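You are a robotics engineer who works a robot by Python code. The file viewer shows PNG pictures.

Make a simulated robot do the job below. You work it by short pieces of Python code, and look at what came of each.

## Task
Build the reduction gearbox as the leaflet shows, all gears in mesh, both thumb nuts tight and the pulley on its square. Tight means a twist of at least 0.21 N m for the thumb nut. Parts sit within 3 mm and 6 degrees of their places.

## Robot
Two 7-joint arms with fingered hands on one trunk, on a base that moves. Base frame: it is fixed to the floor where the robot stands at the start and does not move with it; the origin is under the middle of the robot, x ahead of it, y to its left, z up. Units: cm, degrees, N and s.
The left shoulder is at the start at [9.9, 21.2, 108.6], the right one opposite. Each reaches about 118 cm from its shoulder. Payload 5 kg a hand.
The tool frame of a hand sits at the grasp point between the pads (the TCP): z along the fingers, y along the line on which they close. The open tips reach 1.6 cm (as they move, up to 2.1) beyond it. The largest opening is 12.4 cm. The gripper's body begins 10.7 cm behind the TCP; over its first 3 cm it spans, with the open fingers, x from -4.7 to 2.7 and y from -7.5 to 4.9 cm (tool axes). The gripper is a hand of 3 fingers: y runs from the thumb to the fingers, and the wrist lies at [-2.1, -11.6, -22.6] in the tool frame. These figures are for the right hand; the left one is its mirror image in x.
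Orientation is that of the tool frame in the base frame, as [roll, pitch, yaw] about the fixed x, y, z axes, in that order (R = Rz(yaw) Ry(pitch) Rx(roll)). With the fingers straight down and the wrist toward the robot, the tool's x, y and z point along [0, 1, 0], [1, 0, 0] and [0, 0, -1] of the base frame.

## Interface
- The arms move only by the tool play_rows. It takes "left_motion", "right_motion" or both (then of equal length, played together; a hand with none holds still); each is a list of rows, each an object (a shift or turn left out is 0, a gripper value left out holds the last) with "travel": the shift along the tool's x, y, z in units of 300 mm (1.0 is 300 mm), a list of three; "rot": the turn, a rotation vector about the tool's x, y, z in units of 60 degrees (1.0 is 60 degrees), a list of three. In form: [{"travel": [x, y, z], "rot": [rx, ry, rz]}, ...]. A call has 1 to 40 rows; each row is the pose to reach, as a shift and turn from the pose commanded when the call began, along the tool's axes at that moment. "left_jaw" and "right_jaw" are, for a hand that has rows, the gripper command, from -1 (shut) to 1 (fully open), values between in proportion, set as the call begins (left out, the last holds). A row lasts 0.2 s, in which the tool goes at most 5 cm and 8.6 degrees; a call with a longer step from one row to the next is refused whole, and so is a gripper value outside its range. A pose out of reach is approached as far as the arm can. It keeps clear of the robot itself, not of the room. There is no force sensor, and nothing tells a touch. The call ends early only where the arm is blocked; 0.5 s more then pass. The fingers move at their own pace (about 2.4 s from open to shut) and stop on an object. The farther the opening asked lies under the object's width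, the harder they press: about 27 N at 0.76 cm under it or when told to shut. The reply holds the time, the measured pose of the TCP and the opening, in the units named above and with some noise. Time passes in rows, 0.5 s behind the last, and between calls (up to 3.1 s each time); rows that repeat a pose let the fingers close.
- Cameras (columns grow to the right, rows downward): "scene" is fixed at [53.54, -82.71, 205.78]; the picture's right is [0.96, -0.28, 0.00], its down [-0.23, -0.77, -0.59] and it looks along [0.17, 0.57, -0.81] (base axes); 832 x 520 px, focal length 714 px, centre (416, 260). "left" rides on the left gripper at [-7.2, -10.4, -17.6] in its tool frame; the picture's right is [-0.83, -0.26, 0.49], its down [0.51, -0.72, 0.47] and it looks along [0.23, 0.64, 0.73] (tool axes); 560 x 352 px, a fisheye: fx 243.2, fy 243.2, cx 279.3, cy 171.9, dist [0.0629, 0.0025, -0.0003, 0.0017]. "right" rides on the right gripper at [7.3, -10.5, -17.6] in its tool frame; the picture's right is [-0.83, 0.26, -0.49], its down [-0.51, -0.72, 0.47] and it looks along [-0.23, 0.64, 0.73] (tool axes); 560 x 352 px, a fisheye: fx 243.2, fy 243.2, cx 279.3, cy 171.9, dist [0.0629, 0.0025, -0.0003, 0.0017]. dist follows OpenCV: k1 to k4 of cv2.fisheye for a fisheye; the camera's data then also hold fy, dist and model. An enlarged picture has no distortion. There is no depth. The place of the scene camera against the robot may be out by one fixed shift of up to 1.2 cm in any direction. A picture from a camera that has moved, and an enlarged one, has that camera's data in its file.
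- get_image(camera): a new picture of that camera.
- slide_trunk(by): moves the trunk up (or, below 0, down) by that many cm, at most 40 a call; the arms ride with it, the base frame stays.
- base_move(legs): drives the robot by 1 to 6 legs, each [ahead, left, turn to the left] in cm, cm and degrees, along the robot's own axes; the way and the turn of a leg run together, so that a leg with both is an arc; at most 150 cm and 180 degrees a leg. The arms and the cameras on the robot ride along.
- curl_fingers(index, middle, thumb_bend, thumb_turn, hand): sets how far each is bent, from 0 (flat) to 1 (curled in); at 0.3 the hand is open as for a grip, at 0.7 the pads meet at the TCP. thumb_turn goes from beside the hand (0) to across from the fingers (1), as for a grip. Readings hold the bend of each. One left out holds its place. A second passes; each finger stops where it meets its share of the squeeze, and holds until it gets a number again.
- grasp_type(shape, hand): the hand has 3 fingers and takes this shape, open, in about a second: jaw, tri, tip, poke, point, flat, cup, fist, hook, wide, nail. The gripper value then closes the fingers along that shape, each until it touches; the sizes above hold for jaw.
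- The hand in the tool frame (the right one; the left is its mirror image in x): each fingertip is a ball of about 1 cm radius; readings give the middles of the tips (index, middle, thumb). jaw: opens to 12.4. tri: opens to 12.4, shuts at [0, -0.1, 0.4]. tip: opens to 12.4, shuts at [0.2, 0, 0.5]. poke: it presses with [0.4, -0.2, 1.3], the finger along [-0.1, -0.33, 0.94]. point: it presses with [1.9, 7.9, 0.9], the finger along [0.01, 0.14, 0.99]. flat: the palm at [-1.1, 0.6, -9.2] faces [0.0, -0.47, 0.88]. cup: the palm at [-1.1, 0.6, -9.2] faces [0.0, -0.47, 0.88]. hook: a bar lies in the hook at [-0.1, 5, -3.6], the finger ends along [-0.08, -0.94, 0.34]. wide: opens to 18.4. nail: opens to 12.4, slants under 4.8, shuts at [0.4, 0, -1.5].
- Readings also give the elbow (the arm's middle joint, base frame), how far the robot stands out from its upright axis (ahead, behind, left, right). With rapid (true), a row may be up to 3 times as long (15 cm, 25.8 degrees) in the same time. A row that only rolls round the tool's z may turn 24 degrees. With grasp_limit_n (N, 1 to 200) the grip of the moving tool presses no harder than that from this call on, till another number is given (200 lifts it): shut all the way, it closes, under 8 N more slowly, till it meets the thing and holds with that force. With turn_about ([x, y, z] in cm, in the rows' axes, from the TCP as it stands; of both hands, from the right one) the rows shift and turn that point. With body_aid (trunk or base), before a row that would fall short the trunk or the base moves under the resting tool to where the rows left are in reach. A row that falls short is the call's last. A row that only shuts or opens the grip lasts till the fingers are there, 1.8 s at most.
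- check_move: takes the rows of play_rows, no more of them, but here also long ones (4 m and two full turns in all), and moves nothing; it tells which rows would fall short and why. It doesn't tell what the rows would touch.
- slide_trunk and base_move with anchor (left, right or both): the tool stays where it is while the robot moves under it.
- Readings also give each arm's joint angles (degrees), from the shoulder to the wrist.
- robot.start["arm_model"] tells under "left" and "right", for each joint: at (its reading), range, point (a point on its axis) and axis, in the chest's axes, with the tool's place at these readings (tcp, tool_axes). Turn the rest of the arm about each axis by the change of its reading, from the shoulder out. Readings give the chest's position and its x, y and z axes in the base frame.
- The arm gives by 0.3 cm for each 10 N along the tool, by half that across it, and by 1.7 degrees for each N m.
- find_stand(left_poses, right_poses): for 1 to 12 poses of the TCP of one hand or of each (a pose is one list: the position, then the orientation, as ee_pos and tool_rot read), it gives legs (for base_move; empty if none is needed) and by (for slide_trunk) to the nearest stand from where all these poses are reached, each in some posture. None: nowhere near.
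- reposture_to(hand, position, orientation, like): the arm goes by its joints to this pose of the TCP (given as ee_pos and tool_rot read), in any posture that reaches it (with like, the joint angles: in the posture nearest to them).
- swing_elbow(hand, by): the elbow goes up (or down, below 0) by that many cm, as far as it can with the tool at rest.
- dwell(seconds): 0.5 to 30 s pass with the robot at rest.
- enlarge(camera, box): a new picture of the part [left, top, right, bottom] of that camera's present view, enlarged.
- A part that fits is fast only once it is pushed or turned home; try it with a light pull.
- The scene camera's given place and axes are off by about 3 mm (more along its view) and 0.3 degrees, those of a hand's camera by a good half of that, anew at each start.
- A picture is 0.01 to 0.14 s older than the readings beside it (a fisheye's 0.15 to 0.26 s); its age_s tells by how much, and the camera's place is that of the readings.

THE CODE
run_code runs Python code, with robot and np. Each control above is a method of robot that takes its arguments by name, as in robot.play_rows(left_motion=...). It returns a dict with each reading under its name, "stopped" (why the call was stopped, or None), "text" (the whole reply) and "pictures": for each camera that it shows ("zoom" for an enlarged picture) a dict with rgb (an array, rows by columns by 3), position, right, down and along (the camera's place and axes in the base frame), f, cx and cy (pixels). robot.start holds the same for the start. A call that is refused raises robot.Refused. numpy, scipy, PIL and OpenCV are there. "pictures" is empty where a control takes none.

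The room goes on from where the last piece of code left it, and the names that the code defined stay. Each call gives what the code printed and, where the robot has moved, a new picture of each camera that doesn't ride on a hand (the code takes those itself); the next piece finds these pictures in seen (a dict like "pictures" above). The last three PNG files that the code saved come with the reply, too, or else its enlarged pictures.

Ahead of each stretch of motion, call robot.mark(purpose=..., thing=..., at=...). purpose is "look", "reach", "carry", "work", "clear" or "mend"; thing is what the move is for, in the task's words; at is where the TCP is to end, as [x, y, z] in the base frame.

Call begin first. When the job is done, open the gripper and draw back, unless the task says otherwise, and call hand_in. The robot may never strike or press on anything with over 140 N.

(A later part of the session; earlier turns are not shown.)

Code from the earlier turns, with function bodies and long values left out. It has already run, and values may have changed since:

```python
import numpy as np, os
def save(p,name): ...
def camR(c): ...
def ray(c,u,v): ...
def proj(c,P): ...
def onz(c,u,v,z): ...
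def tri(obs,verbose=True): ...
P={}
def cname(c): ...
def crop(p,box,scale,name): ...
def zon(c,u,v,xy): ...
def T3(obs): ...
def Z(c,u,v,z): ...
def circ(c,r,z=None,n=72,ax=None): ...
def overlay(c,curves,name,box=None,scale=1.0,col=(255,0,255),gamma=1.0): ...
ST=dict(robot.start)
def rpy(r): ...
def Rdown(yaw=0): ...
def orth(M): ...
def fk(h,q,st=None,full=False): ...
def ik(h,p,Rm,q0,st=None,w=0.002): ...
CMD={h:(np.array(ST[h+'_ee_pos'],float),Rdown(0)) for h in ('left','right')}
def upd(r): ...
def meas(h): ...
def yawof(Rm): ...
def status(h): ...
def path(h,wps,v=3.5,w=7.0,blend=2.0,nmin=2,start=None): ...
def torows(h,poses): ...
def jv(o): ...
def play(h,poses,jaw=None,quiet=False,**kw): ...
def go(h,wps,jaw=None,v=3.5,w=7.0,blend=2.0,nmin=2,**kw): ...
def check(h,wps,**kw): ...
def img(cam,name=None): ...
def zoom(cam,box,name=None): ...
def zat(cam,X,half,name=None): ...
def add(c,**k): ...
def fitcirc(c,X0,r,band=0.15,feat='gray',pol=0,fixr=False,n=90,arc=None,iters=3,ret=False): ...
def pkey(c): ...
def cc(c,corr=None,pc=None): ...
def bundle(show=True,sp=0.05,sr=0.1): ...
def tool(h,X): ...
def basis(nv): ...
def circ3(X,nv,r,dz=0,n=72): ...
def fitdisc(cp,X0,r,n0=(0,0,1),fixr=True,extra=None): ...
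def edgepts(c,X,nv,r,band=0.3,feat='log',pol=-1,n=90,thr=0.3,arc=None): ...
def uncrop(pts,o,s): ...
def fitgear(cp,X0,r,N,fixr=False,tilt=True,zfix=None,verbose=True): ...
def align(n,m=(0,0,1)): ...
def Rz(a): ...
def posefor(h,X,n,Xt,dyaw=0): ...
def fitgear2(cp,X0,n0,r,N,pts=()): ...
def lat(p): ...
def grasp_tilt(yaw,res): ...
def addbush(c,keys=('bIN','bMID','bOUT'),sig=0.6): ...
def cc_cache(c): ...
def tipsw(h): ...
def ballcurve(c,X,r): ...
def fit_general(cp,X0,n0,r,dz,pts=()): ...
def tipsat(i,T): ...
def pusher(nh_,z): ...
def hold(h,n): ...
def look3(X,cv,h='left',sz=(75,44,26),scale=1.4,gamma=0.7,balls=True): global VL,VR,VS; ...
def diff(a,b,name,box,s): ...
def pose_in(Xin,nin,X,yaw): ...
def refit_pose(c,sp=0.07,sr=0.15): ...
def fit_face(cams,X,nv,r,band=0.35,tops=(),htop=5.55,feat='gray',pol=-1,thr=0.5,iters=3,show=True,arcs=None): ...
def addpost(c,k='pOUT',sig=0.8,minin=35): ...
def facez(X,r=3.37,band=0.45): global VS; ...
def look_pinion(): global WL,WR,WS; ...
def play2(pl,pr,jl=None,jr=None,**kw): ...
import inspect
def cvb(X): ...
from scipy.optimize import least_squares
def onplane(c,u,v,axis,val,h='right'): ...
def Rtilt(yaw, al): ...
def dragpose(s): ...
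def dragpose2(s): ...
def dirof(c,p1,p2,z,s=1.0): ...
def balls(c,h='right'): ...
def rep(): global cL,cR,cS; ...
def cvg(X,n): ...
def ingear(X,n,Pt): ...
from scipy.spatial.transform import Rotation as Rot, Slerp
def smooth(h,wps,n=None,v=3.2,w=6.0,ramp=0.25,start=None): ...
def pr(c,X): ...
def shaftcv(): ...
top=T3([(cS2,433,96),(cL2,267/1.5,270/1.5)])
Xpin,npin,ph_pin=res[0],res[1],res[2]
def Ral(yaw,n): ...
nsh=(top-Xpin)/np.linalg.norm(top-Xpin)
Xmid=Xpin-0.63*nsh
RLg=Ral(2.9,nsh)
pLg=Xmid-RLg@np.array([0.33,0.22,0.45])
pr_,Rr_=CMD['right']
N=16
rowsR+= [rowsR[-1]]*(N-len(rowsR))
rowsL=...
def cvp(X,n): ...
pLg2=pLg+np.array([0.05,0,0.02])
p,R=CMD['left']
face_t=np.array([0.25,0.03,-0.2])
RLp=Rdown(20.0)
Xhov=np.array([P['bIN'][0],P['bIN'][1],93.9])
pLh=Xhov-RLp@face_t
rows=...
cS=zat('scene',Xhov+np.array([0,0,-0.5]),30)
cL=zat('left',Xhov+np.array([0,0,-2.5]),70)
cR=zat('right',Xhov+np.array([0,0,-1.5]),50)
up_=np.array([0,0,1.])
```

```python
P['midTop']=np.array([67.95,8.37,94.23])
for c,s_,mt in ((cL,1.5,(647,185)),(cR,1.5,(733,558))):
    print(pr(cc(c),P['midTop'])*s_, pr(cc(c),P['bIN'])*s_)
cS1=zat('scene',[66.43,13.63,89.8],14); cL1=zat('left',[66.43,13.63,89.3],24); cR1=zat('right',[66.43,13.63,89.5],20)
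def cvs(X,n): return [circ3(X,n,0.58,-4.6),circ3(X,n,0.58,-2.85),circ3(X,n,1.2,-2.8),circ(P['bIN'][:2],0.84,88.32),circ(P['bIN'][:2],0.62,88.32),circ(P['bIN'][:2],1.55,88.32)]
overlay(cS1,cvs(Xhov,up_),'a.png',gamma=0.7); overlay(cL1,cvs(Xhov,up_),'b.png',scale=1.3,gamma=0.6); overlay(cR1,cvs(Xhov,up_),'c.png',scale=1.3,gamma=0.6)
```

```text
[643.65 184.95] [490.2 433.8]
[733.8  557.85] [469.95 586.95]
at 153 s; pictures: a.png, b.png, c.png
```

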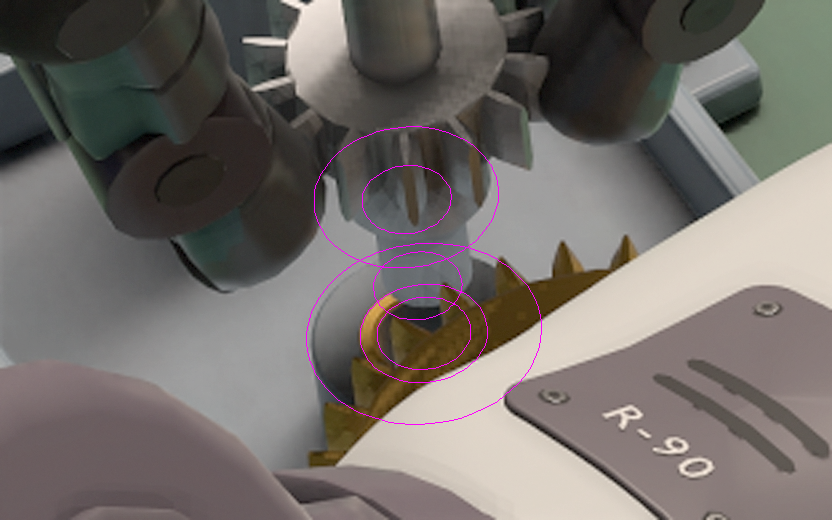

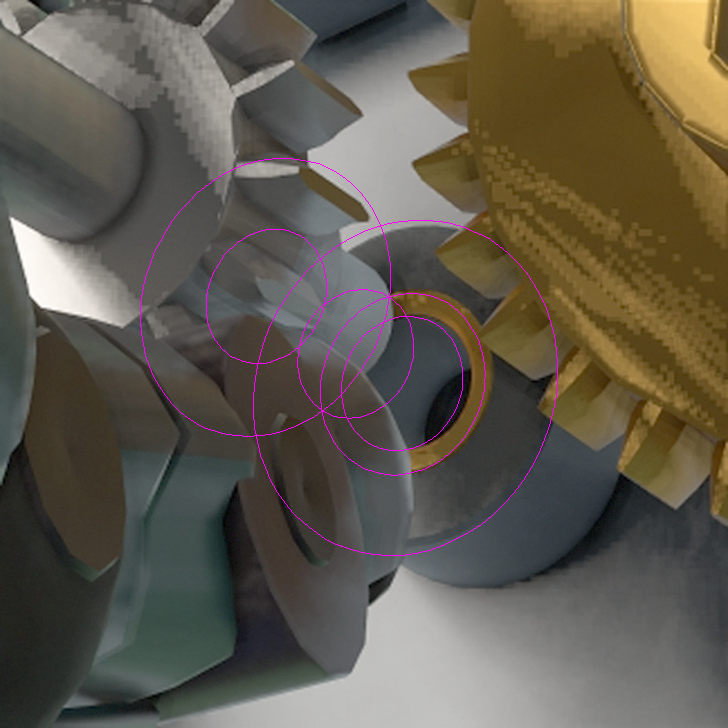

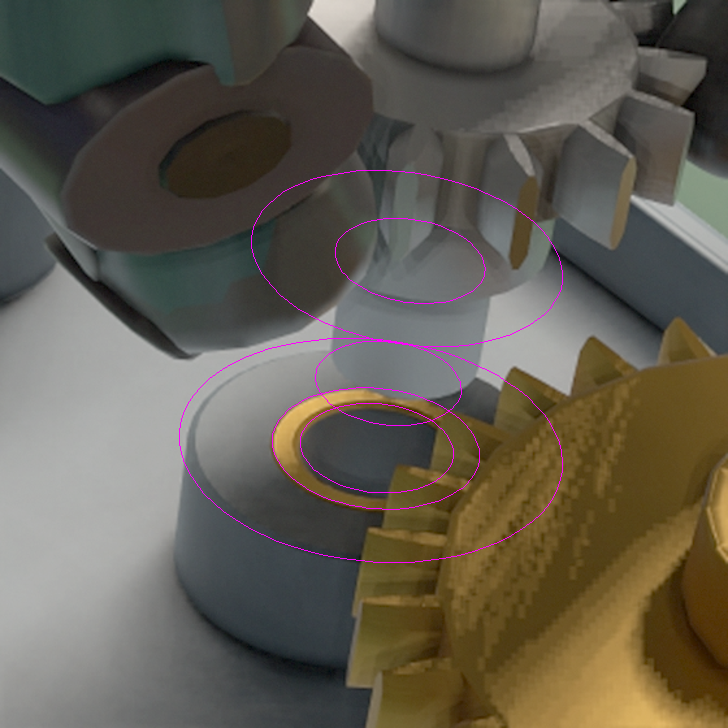

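```python
def rayof(c,u,v):
    c2=cc(c); d=ray(c2,u,v)
    if isinstance(d,tuple): return np.array(d[0]),np.array(d[1])
    return np.array(c2['position'],float),np.array(d)
def fitaxis(obs,X0,r=0.58,pts=(),freer=False):
    R_=[rayof(c,u/s,v/s) for c,s,pp in obs for u,v in pp]
    Q_=[rayof(c,u,v) for c,u,v in pts]
    def f(x):
        A=np.array([x[0],x[1],X0[2]]); n=np.array([x[2],x[3],1.0]); rr=x[4] if freer else r
        out=[]
        for o,d in R_:
            m=np.cross(n,d); out.append(abs((o-A)@m)/np.linalg.norm(m)-rr)
        for o,d in Q_:
            m=np.cross(n,d); out.append(((o-A)@m)/np.linalg.norm(m))
        out.append((x[4]-r)*0.1)
        return np.array(out)
    s=least_squares(f,[X0[0],X0[1],0,0,r]); print('axis',s.x[:2].round(2),'tilt',np.degrees(s.x[2:4]).round(2),'r',s.x[4].round(3),'res',s.fun.round(2))
    n=np.array([s.x[2],s.x[3],1.0]); return np.array([s.x[0],s.x[1],X0[2]]),n/np.linalg.norm(n)
obs=[(cS1,1,[(343,5),(348,50),(435,5),(441,45),(378,245),(382,275),(467,230),(471,265)]),
(cR1,1.3,[(376,20),(540,10),(537,40),(337,305),(332,350),(487,305),(481,360)]),
(cL1,1.3,[(40,45),(110,90),(20,222),(45,237),(350,253),(368,264)])]
A,nA=fitaxis(obs,Xhov,pts=[(cS,399,93)],freer=True)
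tS=[(377,190),(351,209),(335,236),(340,263),(447,182),(478,198),(496,221),(495,253),(471,282),(423,298)]
tL=[(u/1.5,v/1.5) for u,v in [(292,241),(411,242),(436,281),(440,331),(381,221),(336,222)]]
tL1=[(u/1.3,v/1.3) for u,v in [(294,64),(299,169)]]
tR1=[(u/1.3,v/1.3) for u,v in [(532,176),(632,160),(693,115),(705,58)]]
res=fitgear([(cS,tS),(cL,tL),(cL1,tL1),(cR1,tR1)],Xhov,1.97,14); print(res)
tB=[(u/1.5,v/1.5) for u,v in [(514,201),(500,240),(494,281),(497,322),(536,163),(565,127),(599,99),(639,77),(683,61),(728,54),(774,54),(821,62)]]
print(fitgear([(cL,tB)],np.array([67.94,8.35,91.1]),3.985,30,fixr=True,tilt=False,zfix=91.08))
```

```text
axis [66.55 13.7 ] tilt [-0.19  0.82] r 0.59 res [-0.    0.02 -0.02 -0.01 -0.02 -0.01  0.01  0.    0.02 -0.04 -0.03  0.01  0.   -0.04 -0.01  0.02  0.04 -0.01 -0.    0.02  0.03 -0.03  0.  ]
centre [66.53 13.78 93.88] tilt deg [-1.91  2.85] r 1.97 rms 0.040 sd [0.03 0.05 0.06] [1.28 0.7 ]
N 14 centre [66.55 13.75 93.9 ] tilt [-0.47  1.41] phase 4.2 r 1.930 rms px 3.09
(array([66.55, 13.75, 93.9 ]), array([-0.01,  0.02,  1.  ]), np.float64(4.202286110716799), np.float64(1.9304170504609366))
N 30 centre [67.95  8.32 91.08] tilt [0. 0.] phase 2.3 r 3.985 rms px 1.29
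(array([67.95,  8.32, 91.08]), array([0., 0., 1.]), np.float64(2.318412100010799), np.float64(3.985))
at 153 s; pictures: none, as the robot has not moved
```

```python
Xc=np.array([66.55,13.72,93.9]); nC=np.array([-0.004,0.016,1.0]); nC/=np.linalg.norm(nC)
Xt=np.array([66.43,13.63,93.5])
pA,RA=posefor('left',Xc,nC,Xt,dyaw=2.5); print(pA,CMD['left'][0])
r=play('left',[(pA+np.array([0,0,dz]),RA) for dz in (0.1,-0.15,-0.4,-0.65,-0.9)])
Xn=Xt+np.array([0,0,-0.9])
cS1=zat('scene',[66.43,13.63,90.8],18); cL1=zat('left',[66.43,13.63,90.3],30); cR1=zat('right',[66.43,13.63,90.5],26)
def cvi(X): return [circ3(X,up_,1.38,0),circ3(X,up_,1.97,0)]
overlay(cS1,cvi(Xn),'a.png',gamma=0.7); overlay(cL1,cvi(Xn),'b.png',scale=1.3,gamma=0.6); overlay(cR1,cvi(Xn),'c.png',scale=1.3,gamma=0.6)
```

```text
[66.38 13.29 93.29] [66.48 13.38 93.7 ]
left t 154.4 pos [66.52 13.43 92.58] yaw 22.6 err [0.14 0.14 0.19] rot err [-0.04 -0.02  0.1 ] open 2.96 stopped None
   q [143.8, 46.4, -100.7, 128.1, 65.0, -93.6, 103.1] tips [[-0.83, 2.38, 0.45], [1.5, 2.49, 0.51], [-0.1, -2.49, 0.24]]
at 154 s; pictures: scene, a.png, b.png, c.png
```

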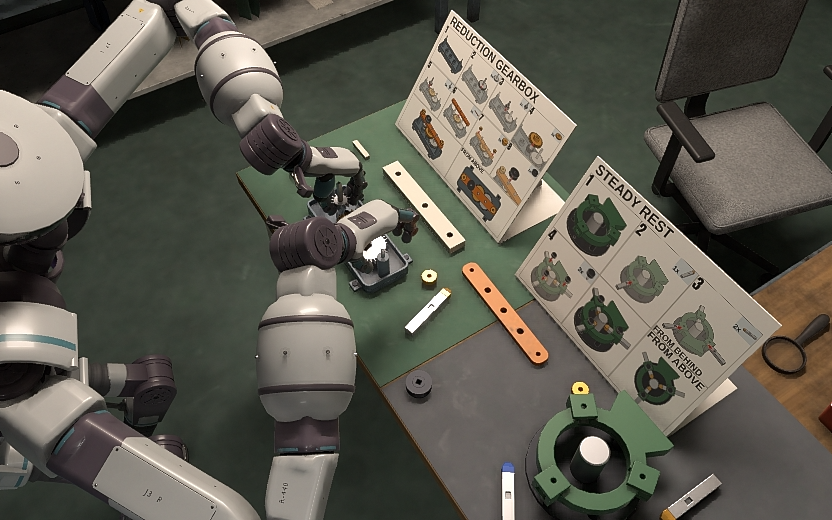

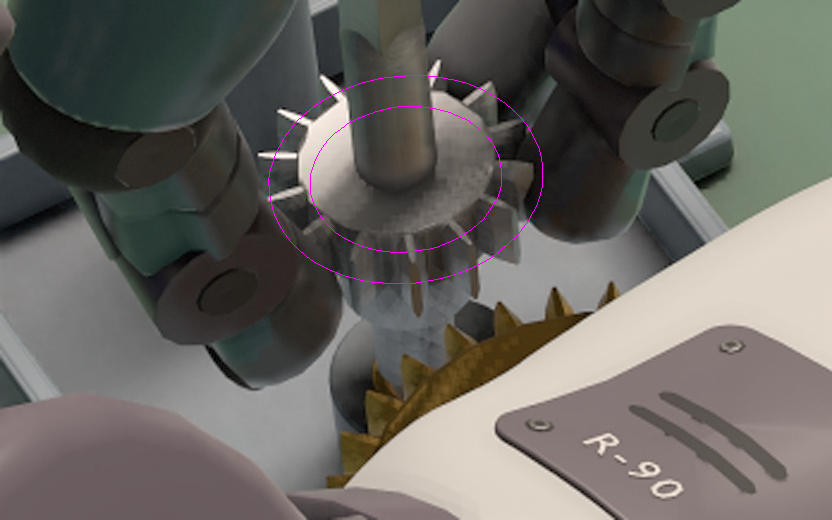

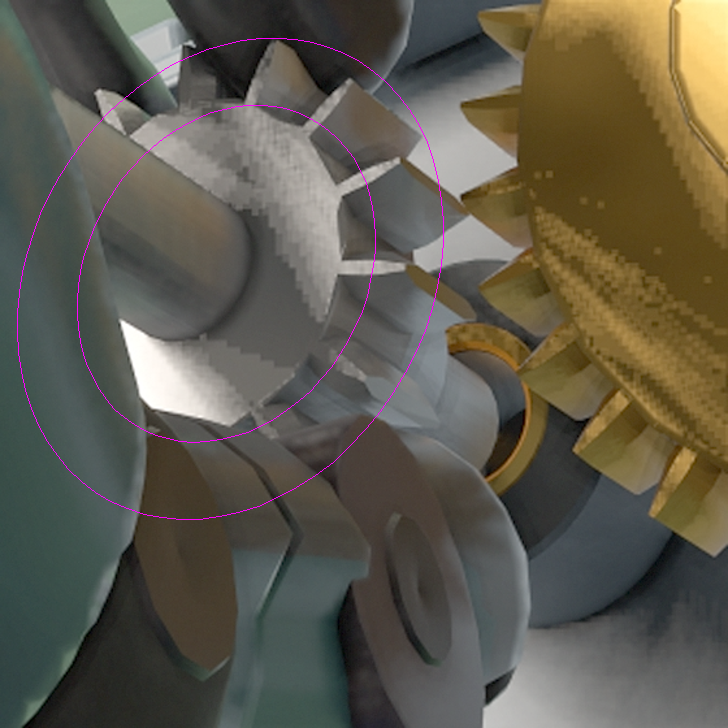

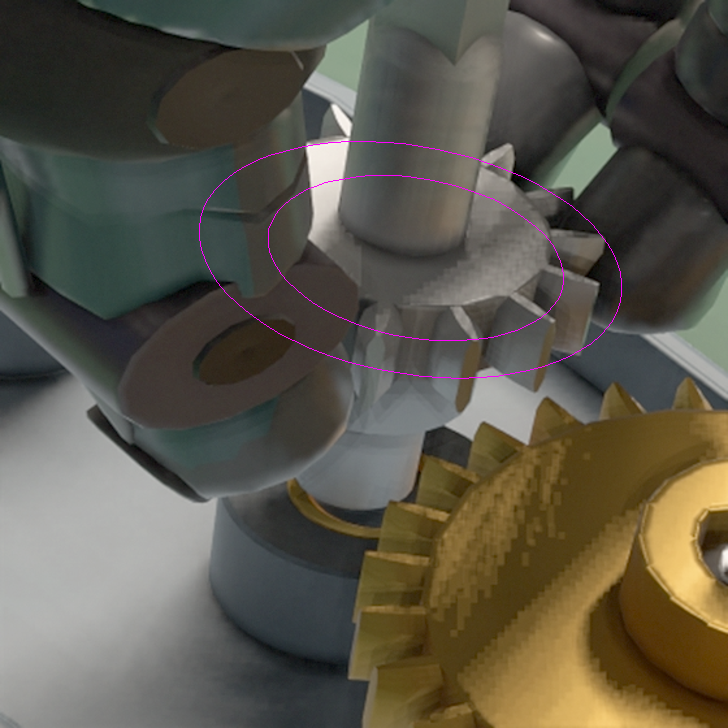

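```python
obs=[(cS1,1,[(347,80),(354,150),(428,80),(436,150),(374,330),(377,360),(446,325)]),
(cR1,1.3,[(361,70),(341,200),(495,90),(469,225),(421,440),(416,480)]),
(cL1,1.3,[(100,118),(200,180),(125,320),(150,335),(455,358),(475,372)])]
A,nA=fitaxis(obs,np.array([66.43,13.63,92.9]),freer=True)
print('stub at bush',A+nA*(88.32-92.9))
def cvs2(A,n): 
    B=A+n*(88.45-A[2])
    return [circ3(B,n,0.58,0),circ3(A,n,1.38,0),circ(P['bIN'][:2],0.84,88.32),circ(P['bIN'][:2],0.62,88.32)]
overlay(cS1,cvs2(A,nA),'a.png',gamma=0.7); overlay(cL1,cvs2(A,nA),'b.png',scale=1.3,gamma=0.6); overlay(cR1,cvs2(A,nA),'c.png',scale=1.3,gamma=0.6)
```

```text
axis [66.33 13.8 ] tilt [1.58 1.87] r 0.575 res [-0.01 -0.   -0.    0.02 -0.03 -0.03 -0.07  0.06  0.05 -0.03 -0.02 -0.07 -0.04  0.05  0.08 -0.02 -0.02  0.04  0.04 -0.  ]
stub at bush [66.2  13.65 88.32]
at 154 s; pictures: a.png, b.png, c.png
```

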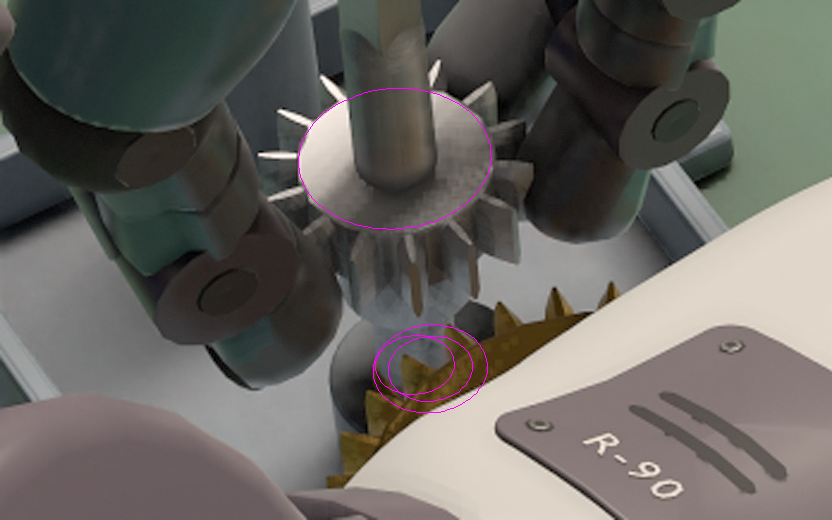

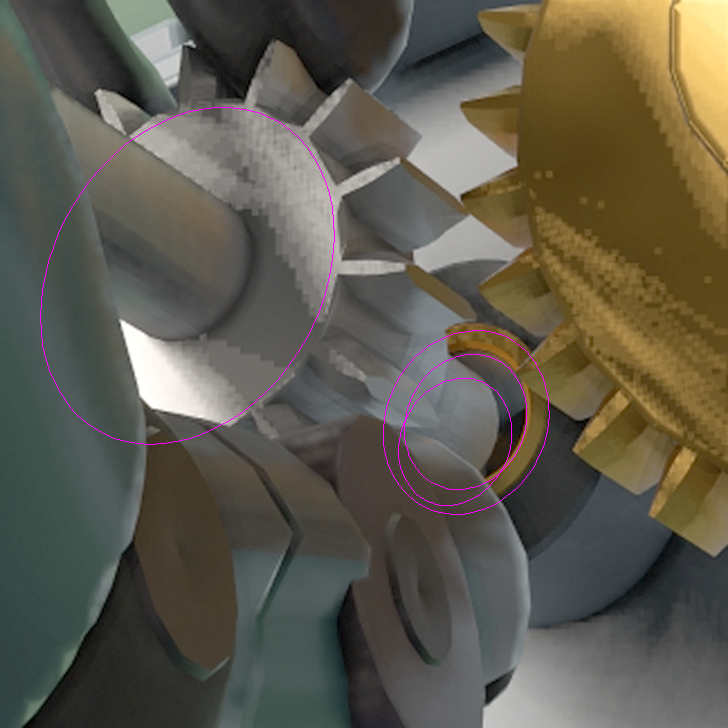

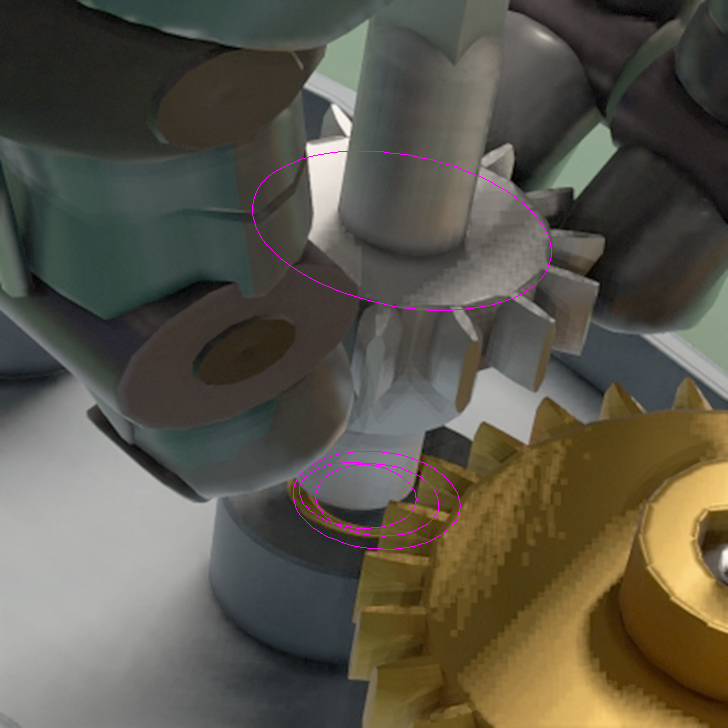

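```python
p,R=CMD['left']
r=play('left',[(p+np.array([0.08,-0.02,0.25]),R),(p+np.array([0.2,-0.06,0.2]),R),(p+np.array([0.2,-0.06,0.0]),R)])
cS1=zat('scene',[66.43,13.63,90.8],18); cL1=zat('left',[66.43,13.63,90.3],30); cR1=zat('right',[66.43,13.63,90.5],26)
Xn=np.array([66.43,13.63,92.6])
overlay(cS1,cvs2(Xn,up_),'a.png',gamma=0.7); overlay(cL1,cvs2(Xn,up_),'b.png',scale=1.3,gamma=0.6); overlay(cR1,cvs2(Xn,up_),'c.png',scale=1.3,gamma=0.6)
```

```text
left t 155.3 pos [66.53 13.27 92.5 ] yaw 22.5 err [-0.05  0.04  0.11] rot err [-0.11  0.17  0.  ] open 2.92 stopped None
   q [143.5, 46.3, -100.7, 128.0, 64.8, -93.6, 103.0] tips [[-0.83, 2.38, 0.45], [1.5, 2.49, 0.51], [-0.1, -2.49, 0.24]]
at 155 s; pictures: scene, a.png, b.png, c.png
```

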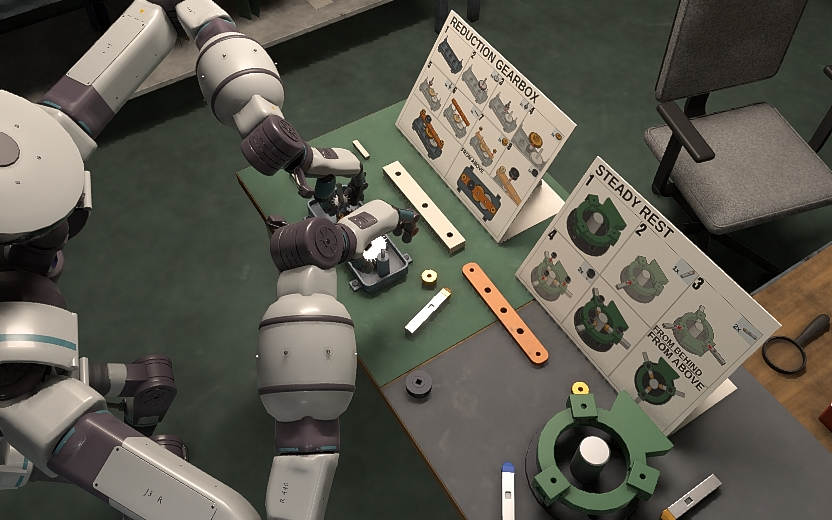

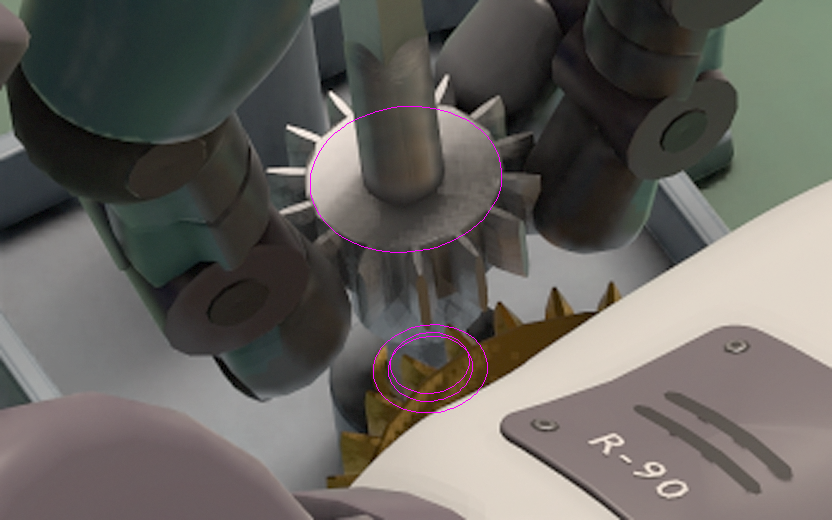

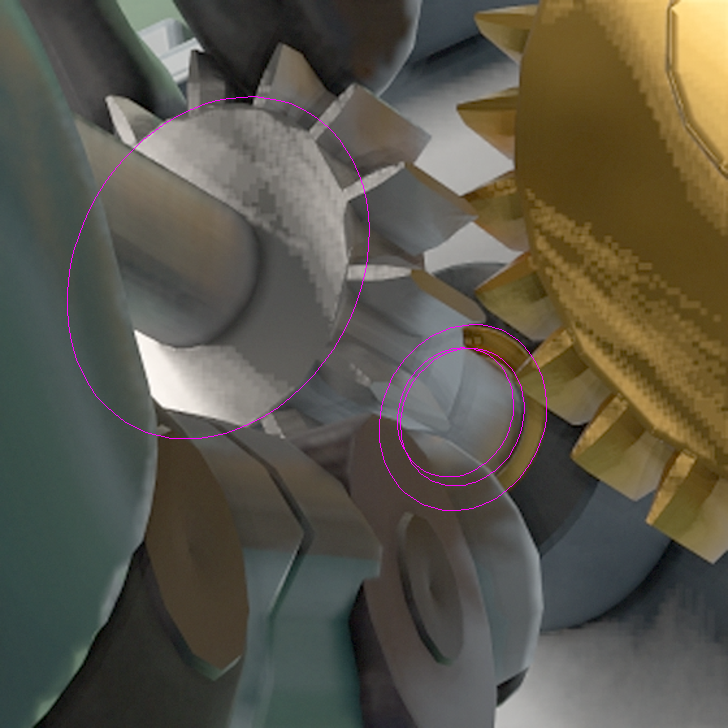

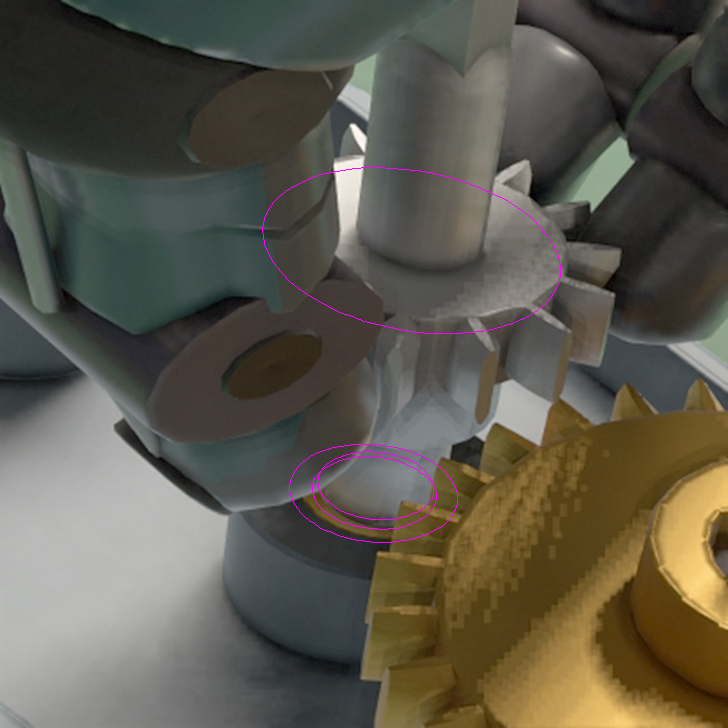

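```python
p,R=CMD['left']
r=play('left',[(p+np.array([0,0,dz]),R) for dz in (-0.25,-0.5,-0.75,-0.95)])
cS1=zat('scene',[66.43,13.63,90.8],18); cL1=zat('left',[66.43,13.63,90.3],30); cR1=zat('right',[66.43,13.63,90.5],26)
Xn=np.array([66.43,13.63,91.65])
overlay(cS1,cvi(Xn),'a.png',gamma=0.7); overlay(cL1,cvi(Xn),'b.png',scale=1.3,gamma=0.6); overlay(cR1,cvi(Xn),'c.png',scale=1.3,gamma=0.6)
```

```text
left t 156.8 pos [66.56 13.32 91.38] yaw 22.5 err [-0.02  0.09 -0.06] rot err [-0.11  0.17  0.  ] open 2.92 stopped None
   q [142.6, 46.3, -101.0, 128.1, 63.8, -93.3, 103.4] tips [[-0.9, 2.32, 0.47], [1.46, 2.64, 0.45], [0.01, -2.49, 0.31]]
at 157 s; pictures: scene, a.png, b.png, c.png
```

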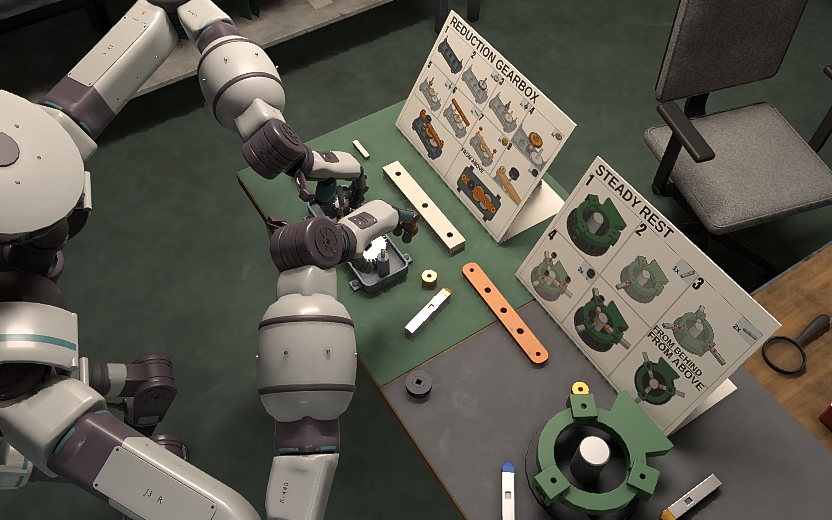

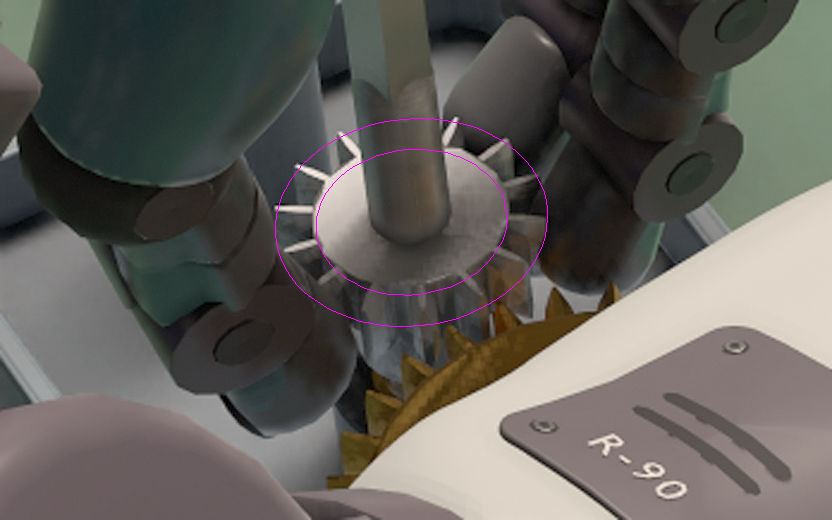

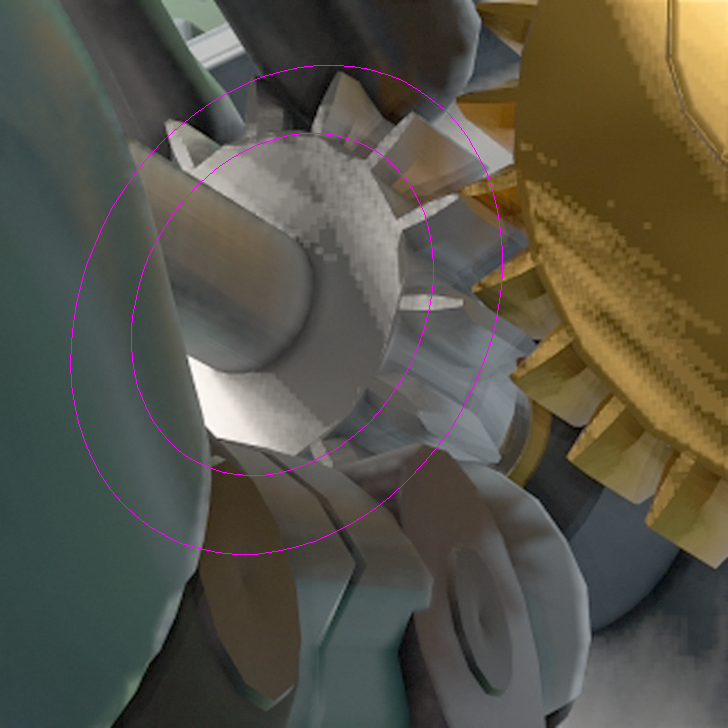

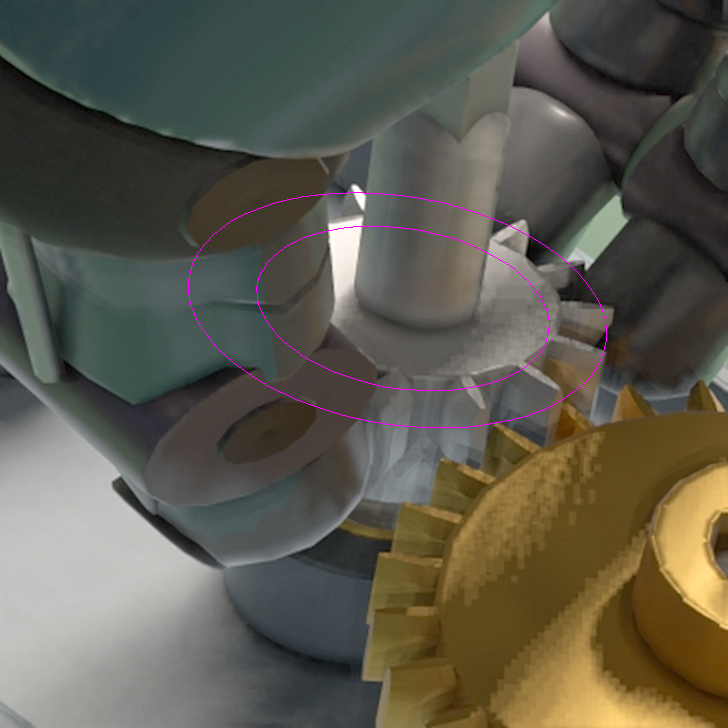

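```python
p,R=CMD['left']
r=play('left',[(p+np.array([0,0,dz]),R) for dz in (-0.2,-0.35)])
robot.mark(purpose='clear',thing='input shaft',at=[78,28,100.5])
p,R=CMD['left']
r=play('left',[(p+np.array([0,0,dz]),R) for dz in (0,0,0.2)],jaw=jv(4.6))
cS1=zat('scene',[66.43,13.63,90.8],18); cL1=zat('left',[66.43,13.63,90.3],30); cR1=zat('right',[66.43,13.63,90.5],26)
Xn=np.array([66.43,13.63,91.12])
overlay(cS1,cvi(Xn),'a.png',gamma=0.7); overlay(cL1,cvi(Xn),'b.png',scale=1.3,gamma=0.6); overlay(cR1,cvi(Xn),'c.png',scale=1.3,gamma=0.6)
```

```text
left t 157.5 pos [66.64 13.26 91.01] yaw 22.6 err [ 0.06  0.03 -0.08] rot err [-0.07  0.08  0.1 ] open 2.92 stopped None
   q [142.3, 46.2, -101.1, 128.2, 63.5, -93.3, 103.6] tips [[-0.9, 2.32, 0.47], [1.46, 2.64, 0.45], [0.01, -2.49, 0.31]]
left t 159.5 pos [66.4  13.21 91.14] yaw 22.6 err [-0.18 -0.02 -0.15] rot err [-0.07  0.08  0.1 ] open 4.54 stopped None
   q [142.4, 46.1, -101.0, 128.3, 63.6, -93.5, 103.7] tips [[-0.9, 3.31, 0.54], [1.51, 3.25, 0.48], [0.05, -3.36, 0.45]]
at 159 s; pictures: scene, a.png, b.png, c.png
```

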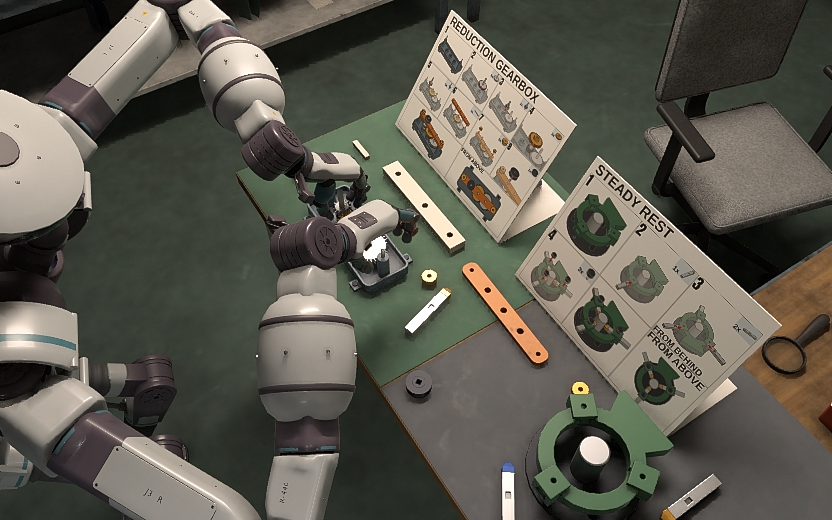

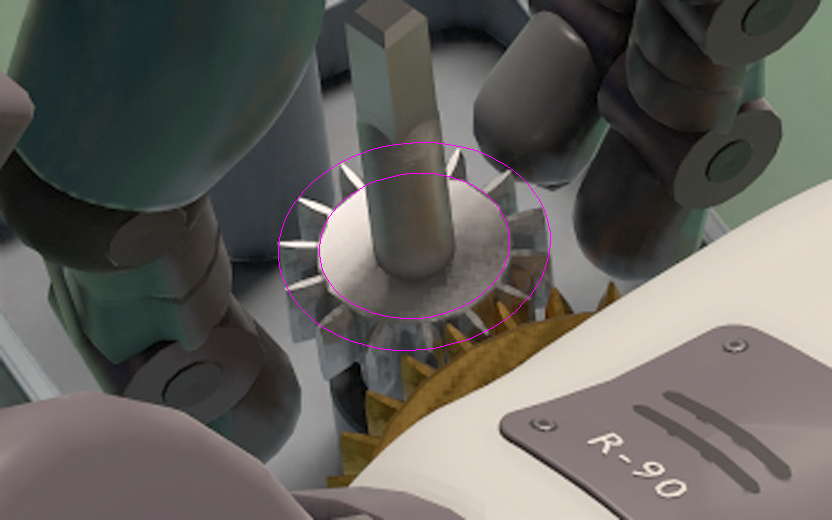

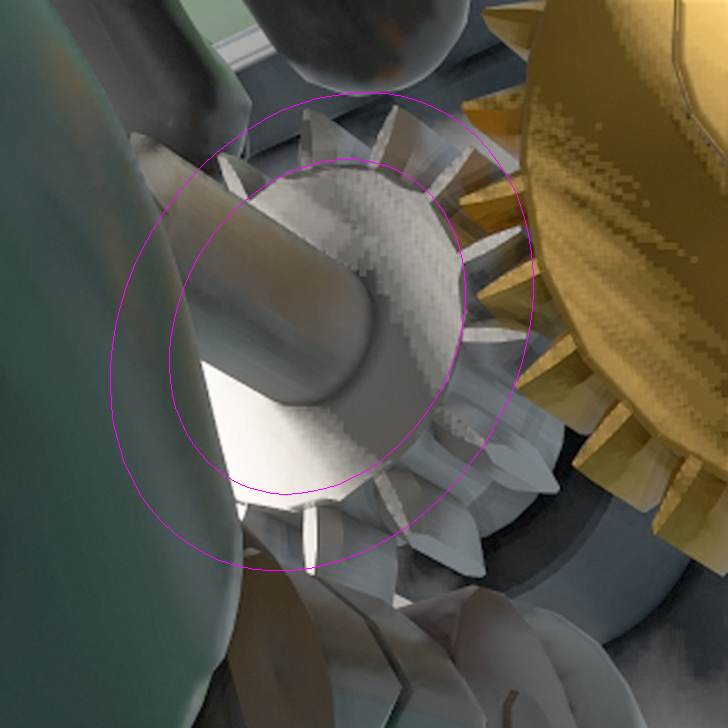

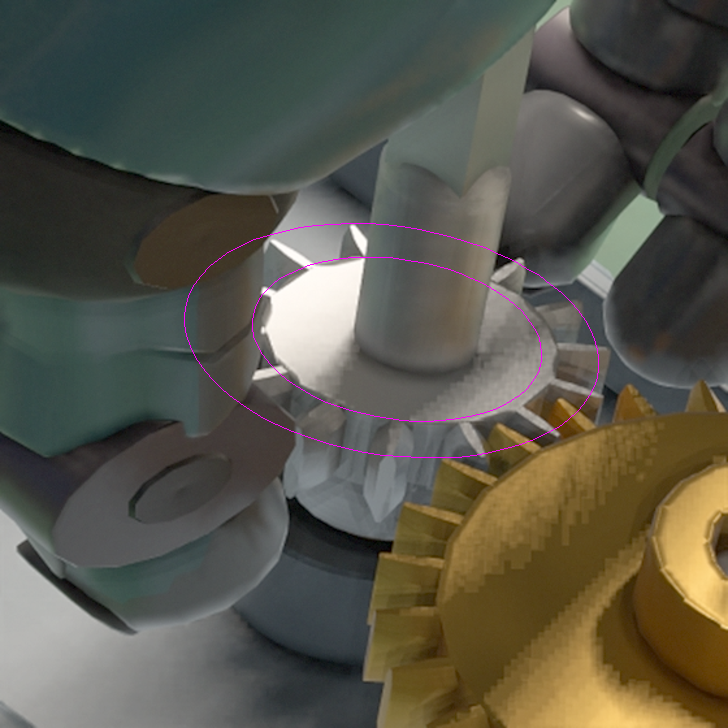

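```python
cB=zoom('scene',[440,255,570,375],'a.png')
c=zoom('scene',[425,95,565,215],'b.png')
c=zat('right',[91,-14,86.4],60,'c.png')
```

```text
at 159 s; pictures: a.png, b.png, c.png
```

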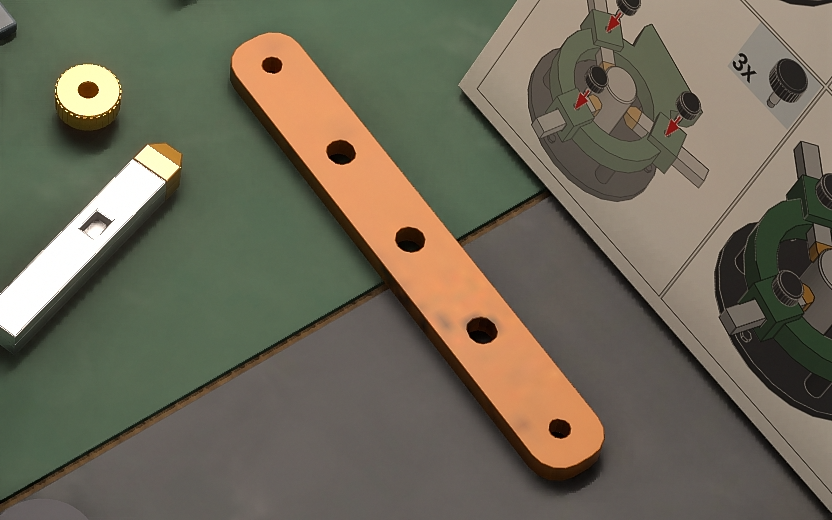

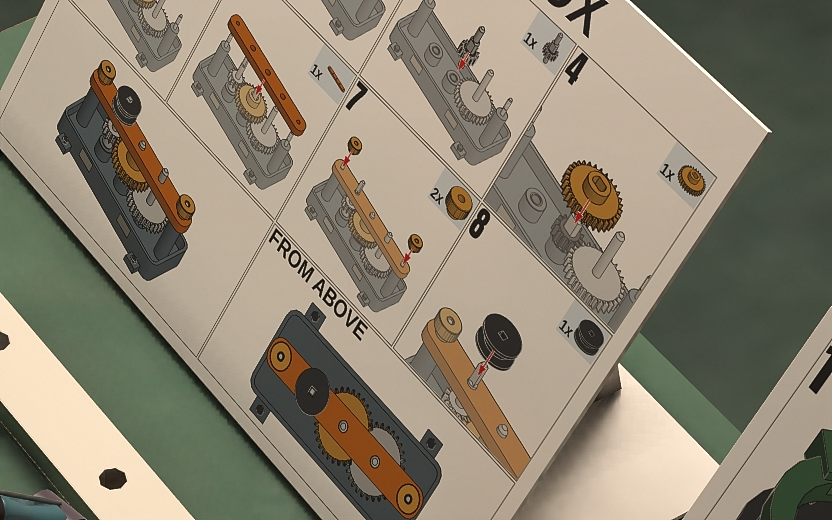

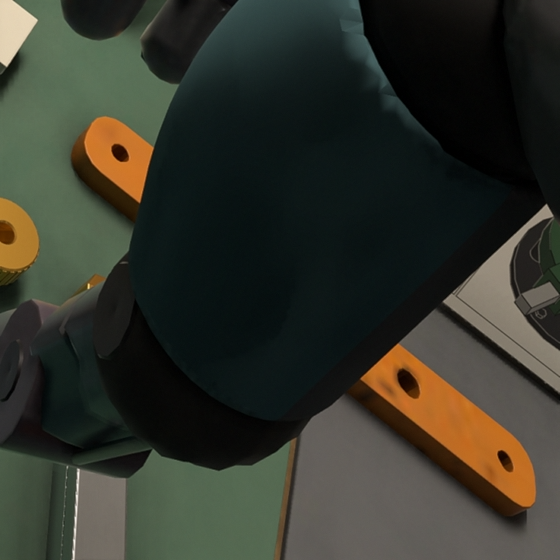

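```python
cB=zat('scene',P['h3'],30,'a.png')
hs=[(272,65),(341,152),(410,240),(482,330),(560,428)]
cB0=zoom('scene',[440,255,570,375])
H=np.array([Z(cB0,u,v,86.39) for u,v in hs]); print(H.round(2))
bd=(H[4]-H[0]); print(np.linalg.norm(bd),np.degrees(np.arctan2(bd[1],bd[0])))
bd/=np.linalg.norm(bd); bn=np.array([-bd[1],bd[0],0])
def bridgecv(C,d,n=np.array([0,0,1.]),w=1.55,th=1.12):
    d=d-n*(d@n); d/=np.linalg.norm(d); l=np.cross(n,d)
    cv=[np.array([C+d*t+l*s*w for t in np.linspace(-12,12,25)]) for s in (-1,1)]
    cv+=[np.array([C+d*t+l*s*w-n*th for t in np.linspace(-12,12,25)]) for s in (-1,)]
    cv+=[circ3(C+d*t,n,r_,0) for t,r_ in ((-11.19,0.48),(-5.5,0.64),(0,0.64),(5.5,0.64),(11.19,0.48))]
    return cv
overlay(cB,bridgecv(H[2],bd),'a.png')
q0=ST['right_joint angles']
print(ik('right',np.array([91.0,-17.6,85.6]),Rdown(14.4),q0))
print(ik('right',np.array([67.9,8.0,93]),Rdown(16),q0))
print(ST['arm_model']['right']['range'])
```

```text
[[ 88.35  -6.45  86.39]
 [ 89.77 -11.97  86.39]
 [ 91.12 -17.33  86.39]
 [ 92.51 -22.61  86.39]
 [ 93.94 -28.13  86.39]]
22.388008250285782 -75.53705528192079
(array([ 109.68,   41.16,  -65.97,   89.36, -121.28,   70.39, -149.03]), np.float64(0.0005098279392309884))
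(array([ 116.  ,   26.24,  -70.06,  117.96, -126.49,   94.95, -113.31]), np.float64(0.0004379886125912934))
[[-66.0, 170.0], [-23.0, 147.0], [-147.0, 147.0], [2.0, 144.0], [-164.0, 164.0], [-115.0, 115.0], [-172.0, 172.0]]
at 159 s; pictures: a.png
```

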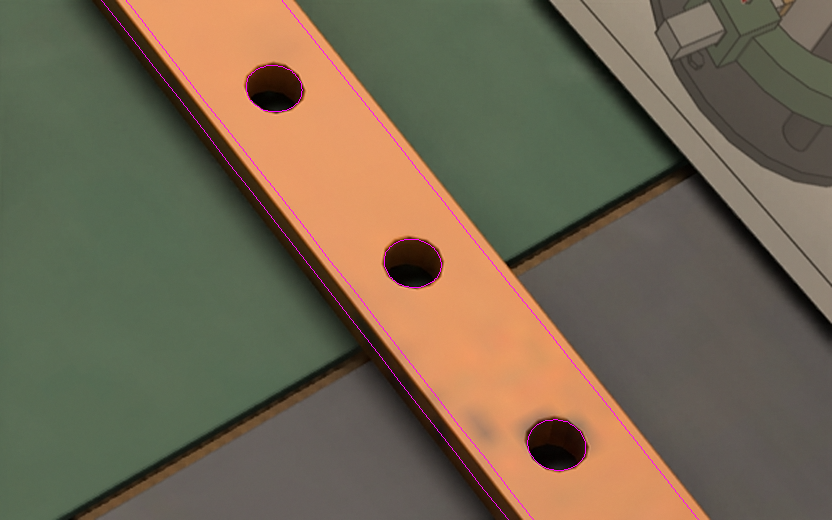

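```python
robot.mark(purpose='reach',thing='bridge',at=[91.2,-17.65,85.0])
r=robot.grasp_type(shape='nail',hand='right'); upd(r)
RB=Rdown(14.45); h3=np.array([91.13,-17.32,86.39]); pB=h3-RB[:,0]*0.33; pB[2]=87.4
N=15
pl,Rl=CMD['left']
rowsL=smooth('left',[(pl+np.array([0,0,3.5]),Rl),(pl+np.array([0.2,0.2,7.8]),Rl),(np.array([70,17.5,101.0]),Rdown(6)),(np.array([78,28,100.5]),Rdown(-30))],n=N)
rowsR=smooth('right',[(np.array([80,-12,97.5]),Rtilt(21,7)),(pB+np.array([-1.2,0.3,4.0]),RB),(pB,RB)],n=N)
r=play2(rowsL,rowsR,None,jv(4.5))
cS=zat('scene',h3+np.array([0,0,2]),45); cR=zat('right',h3+np.array([0,0,0.5]),75); cL=zat('left',h3+np.array([0,0,1]),22)
def bridgecv(C,d,n=np.array([0,0,1.]),w=1.72,th=1.12):
    d=d-n*(d@n); d/=np.linalg.norm(d); l=np.cross(n,d)
    cv=[np.array([C+d*t+l*s*w for t in np.linspace(-12,12,25)]) for s in (-1,1)]
    cv+=[np.array([C+d*t+l*s*w-n*th for t in np.linspace(-12,12,25)]) for s in (-1,)]
    cv+=[circ3(C+d*t,n,r_,0) for t,r_ in ((-11.19,0.48),(-5.5,0.66),(0,0.66),(5.5,0.66),(11.19,0.48))]
    return cv
overlay(cS,bridgecv(h3,bd)+balls(cS),'a.png'); overlay(cR,bridgecv(h3,bd)+balls(cR),'b.png',scale=1.4); overlay(cL,bridgecv(h3,bd)+balls(cL),'c.png',scale=1.4)
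print(tool('right',h3))
```

```text
left t 163.9 pos [ 77.99  28.07 100.45] yaw -29.9 err [-0.01  0.07 -0.05] rot err [-0.05 -0.09  0.1 ] open 4.54 stopped None
   q [141.0, 62.6, -91.7, 103.7, 91.5, -63.4, 13.0] tips [[-0.9, 3.31, 0.54], [1.51, 3.25, 0.48], [0.05, -3.36, 0.45]]
right t 163.9 pos [ 91.23 -17.82  87.57] yaw 14.5 err [ 0.02 -0.18  0.17] rot err [0.07 0.12 0.05] open 4.47 stopped None
   q [111.0, 41.1, -65.5, 88.8, -120.0, 71.4, -149.9] tips [[0.31, 3.22, -1.55], [-1.23, -0.52, -5.68], [0.29, -3.34, -1.64]]
[0.51 0.03 1.18]
at 164 s; pictures: scene, a.png, b.png, c.png
```

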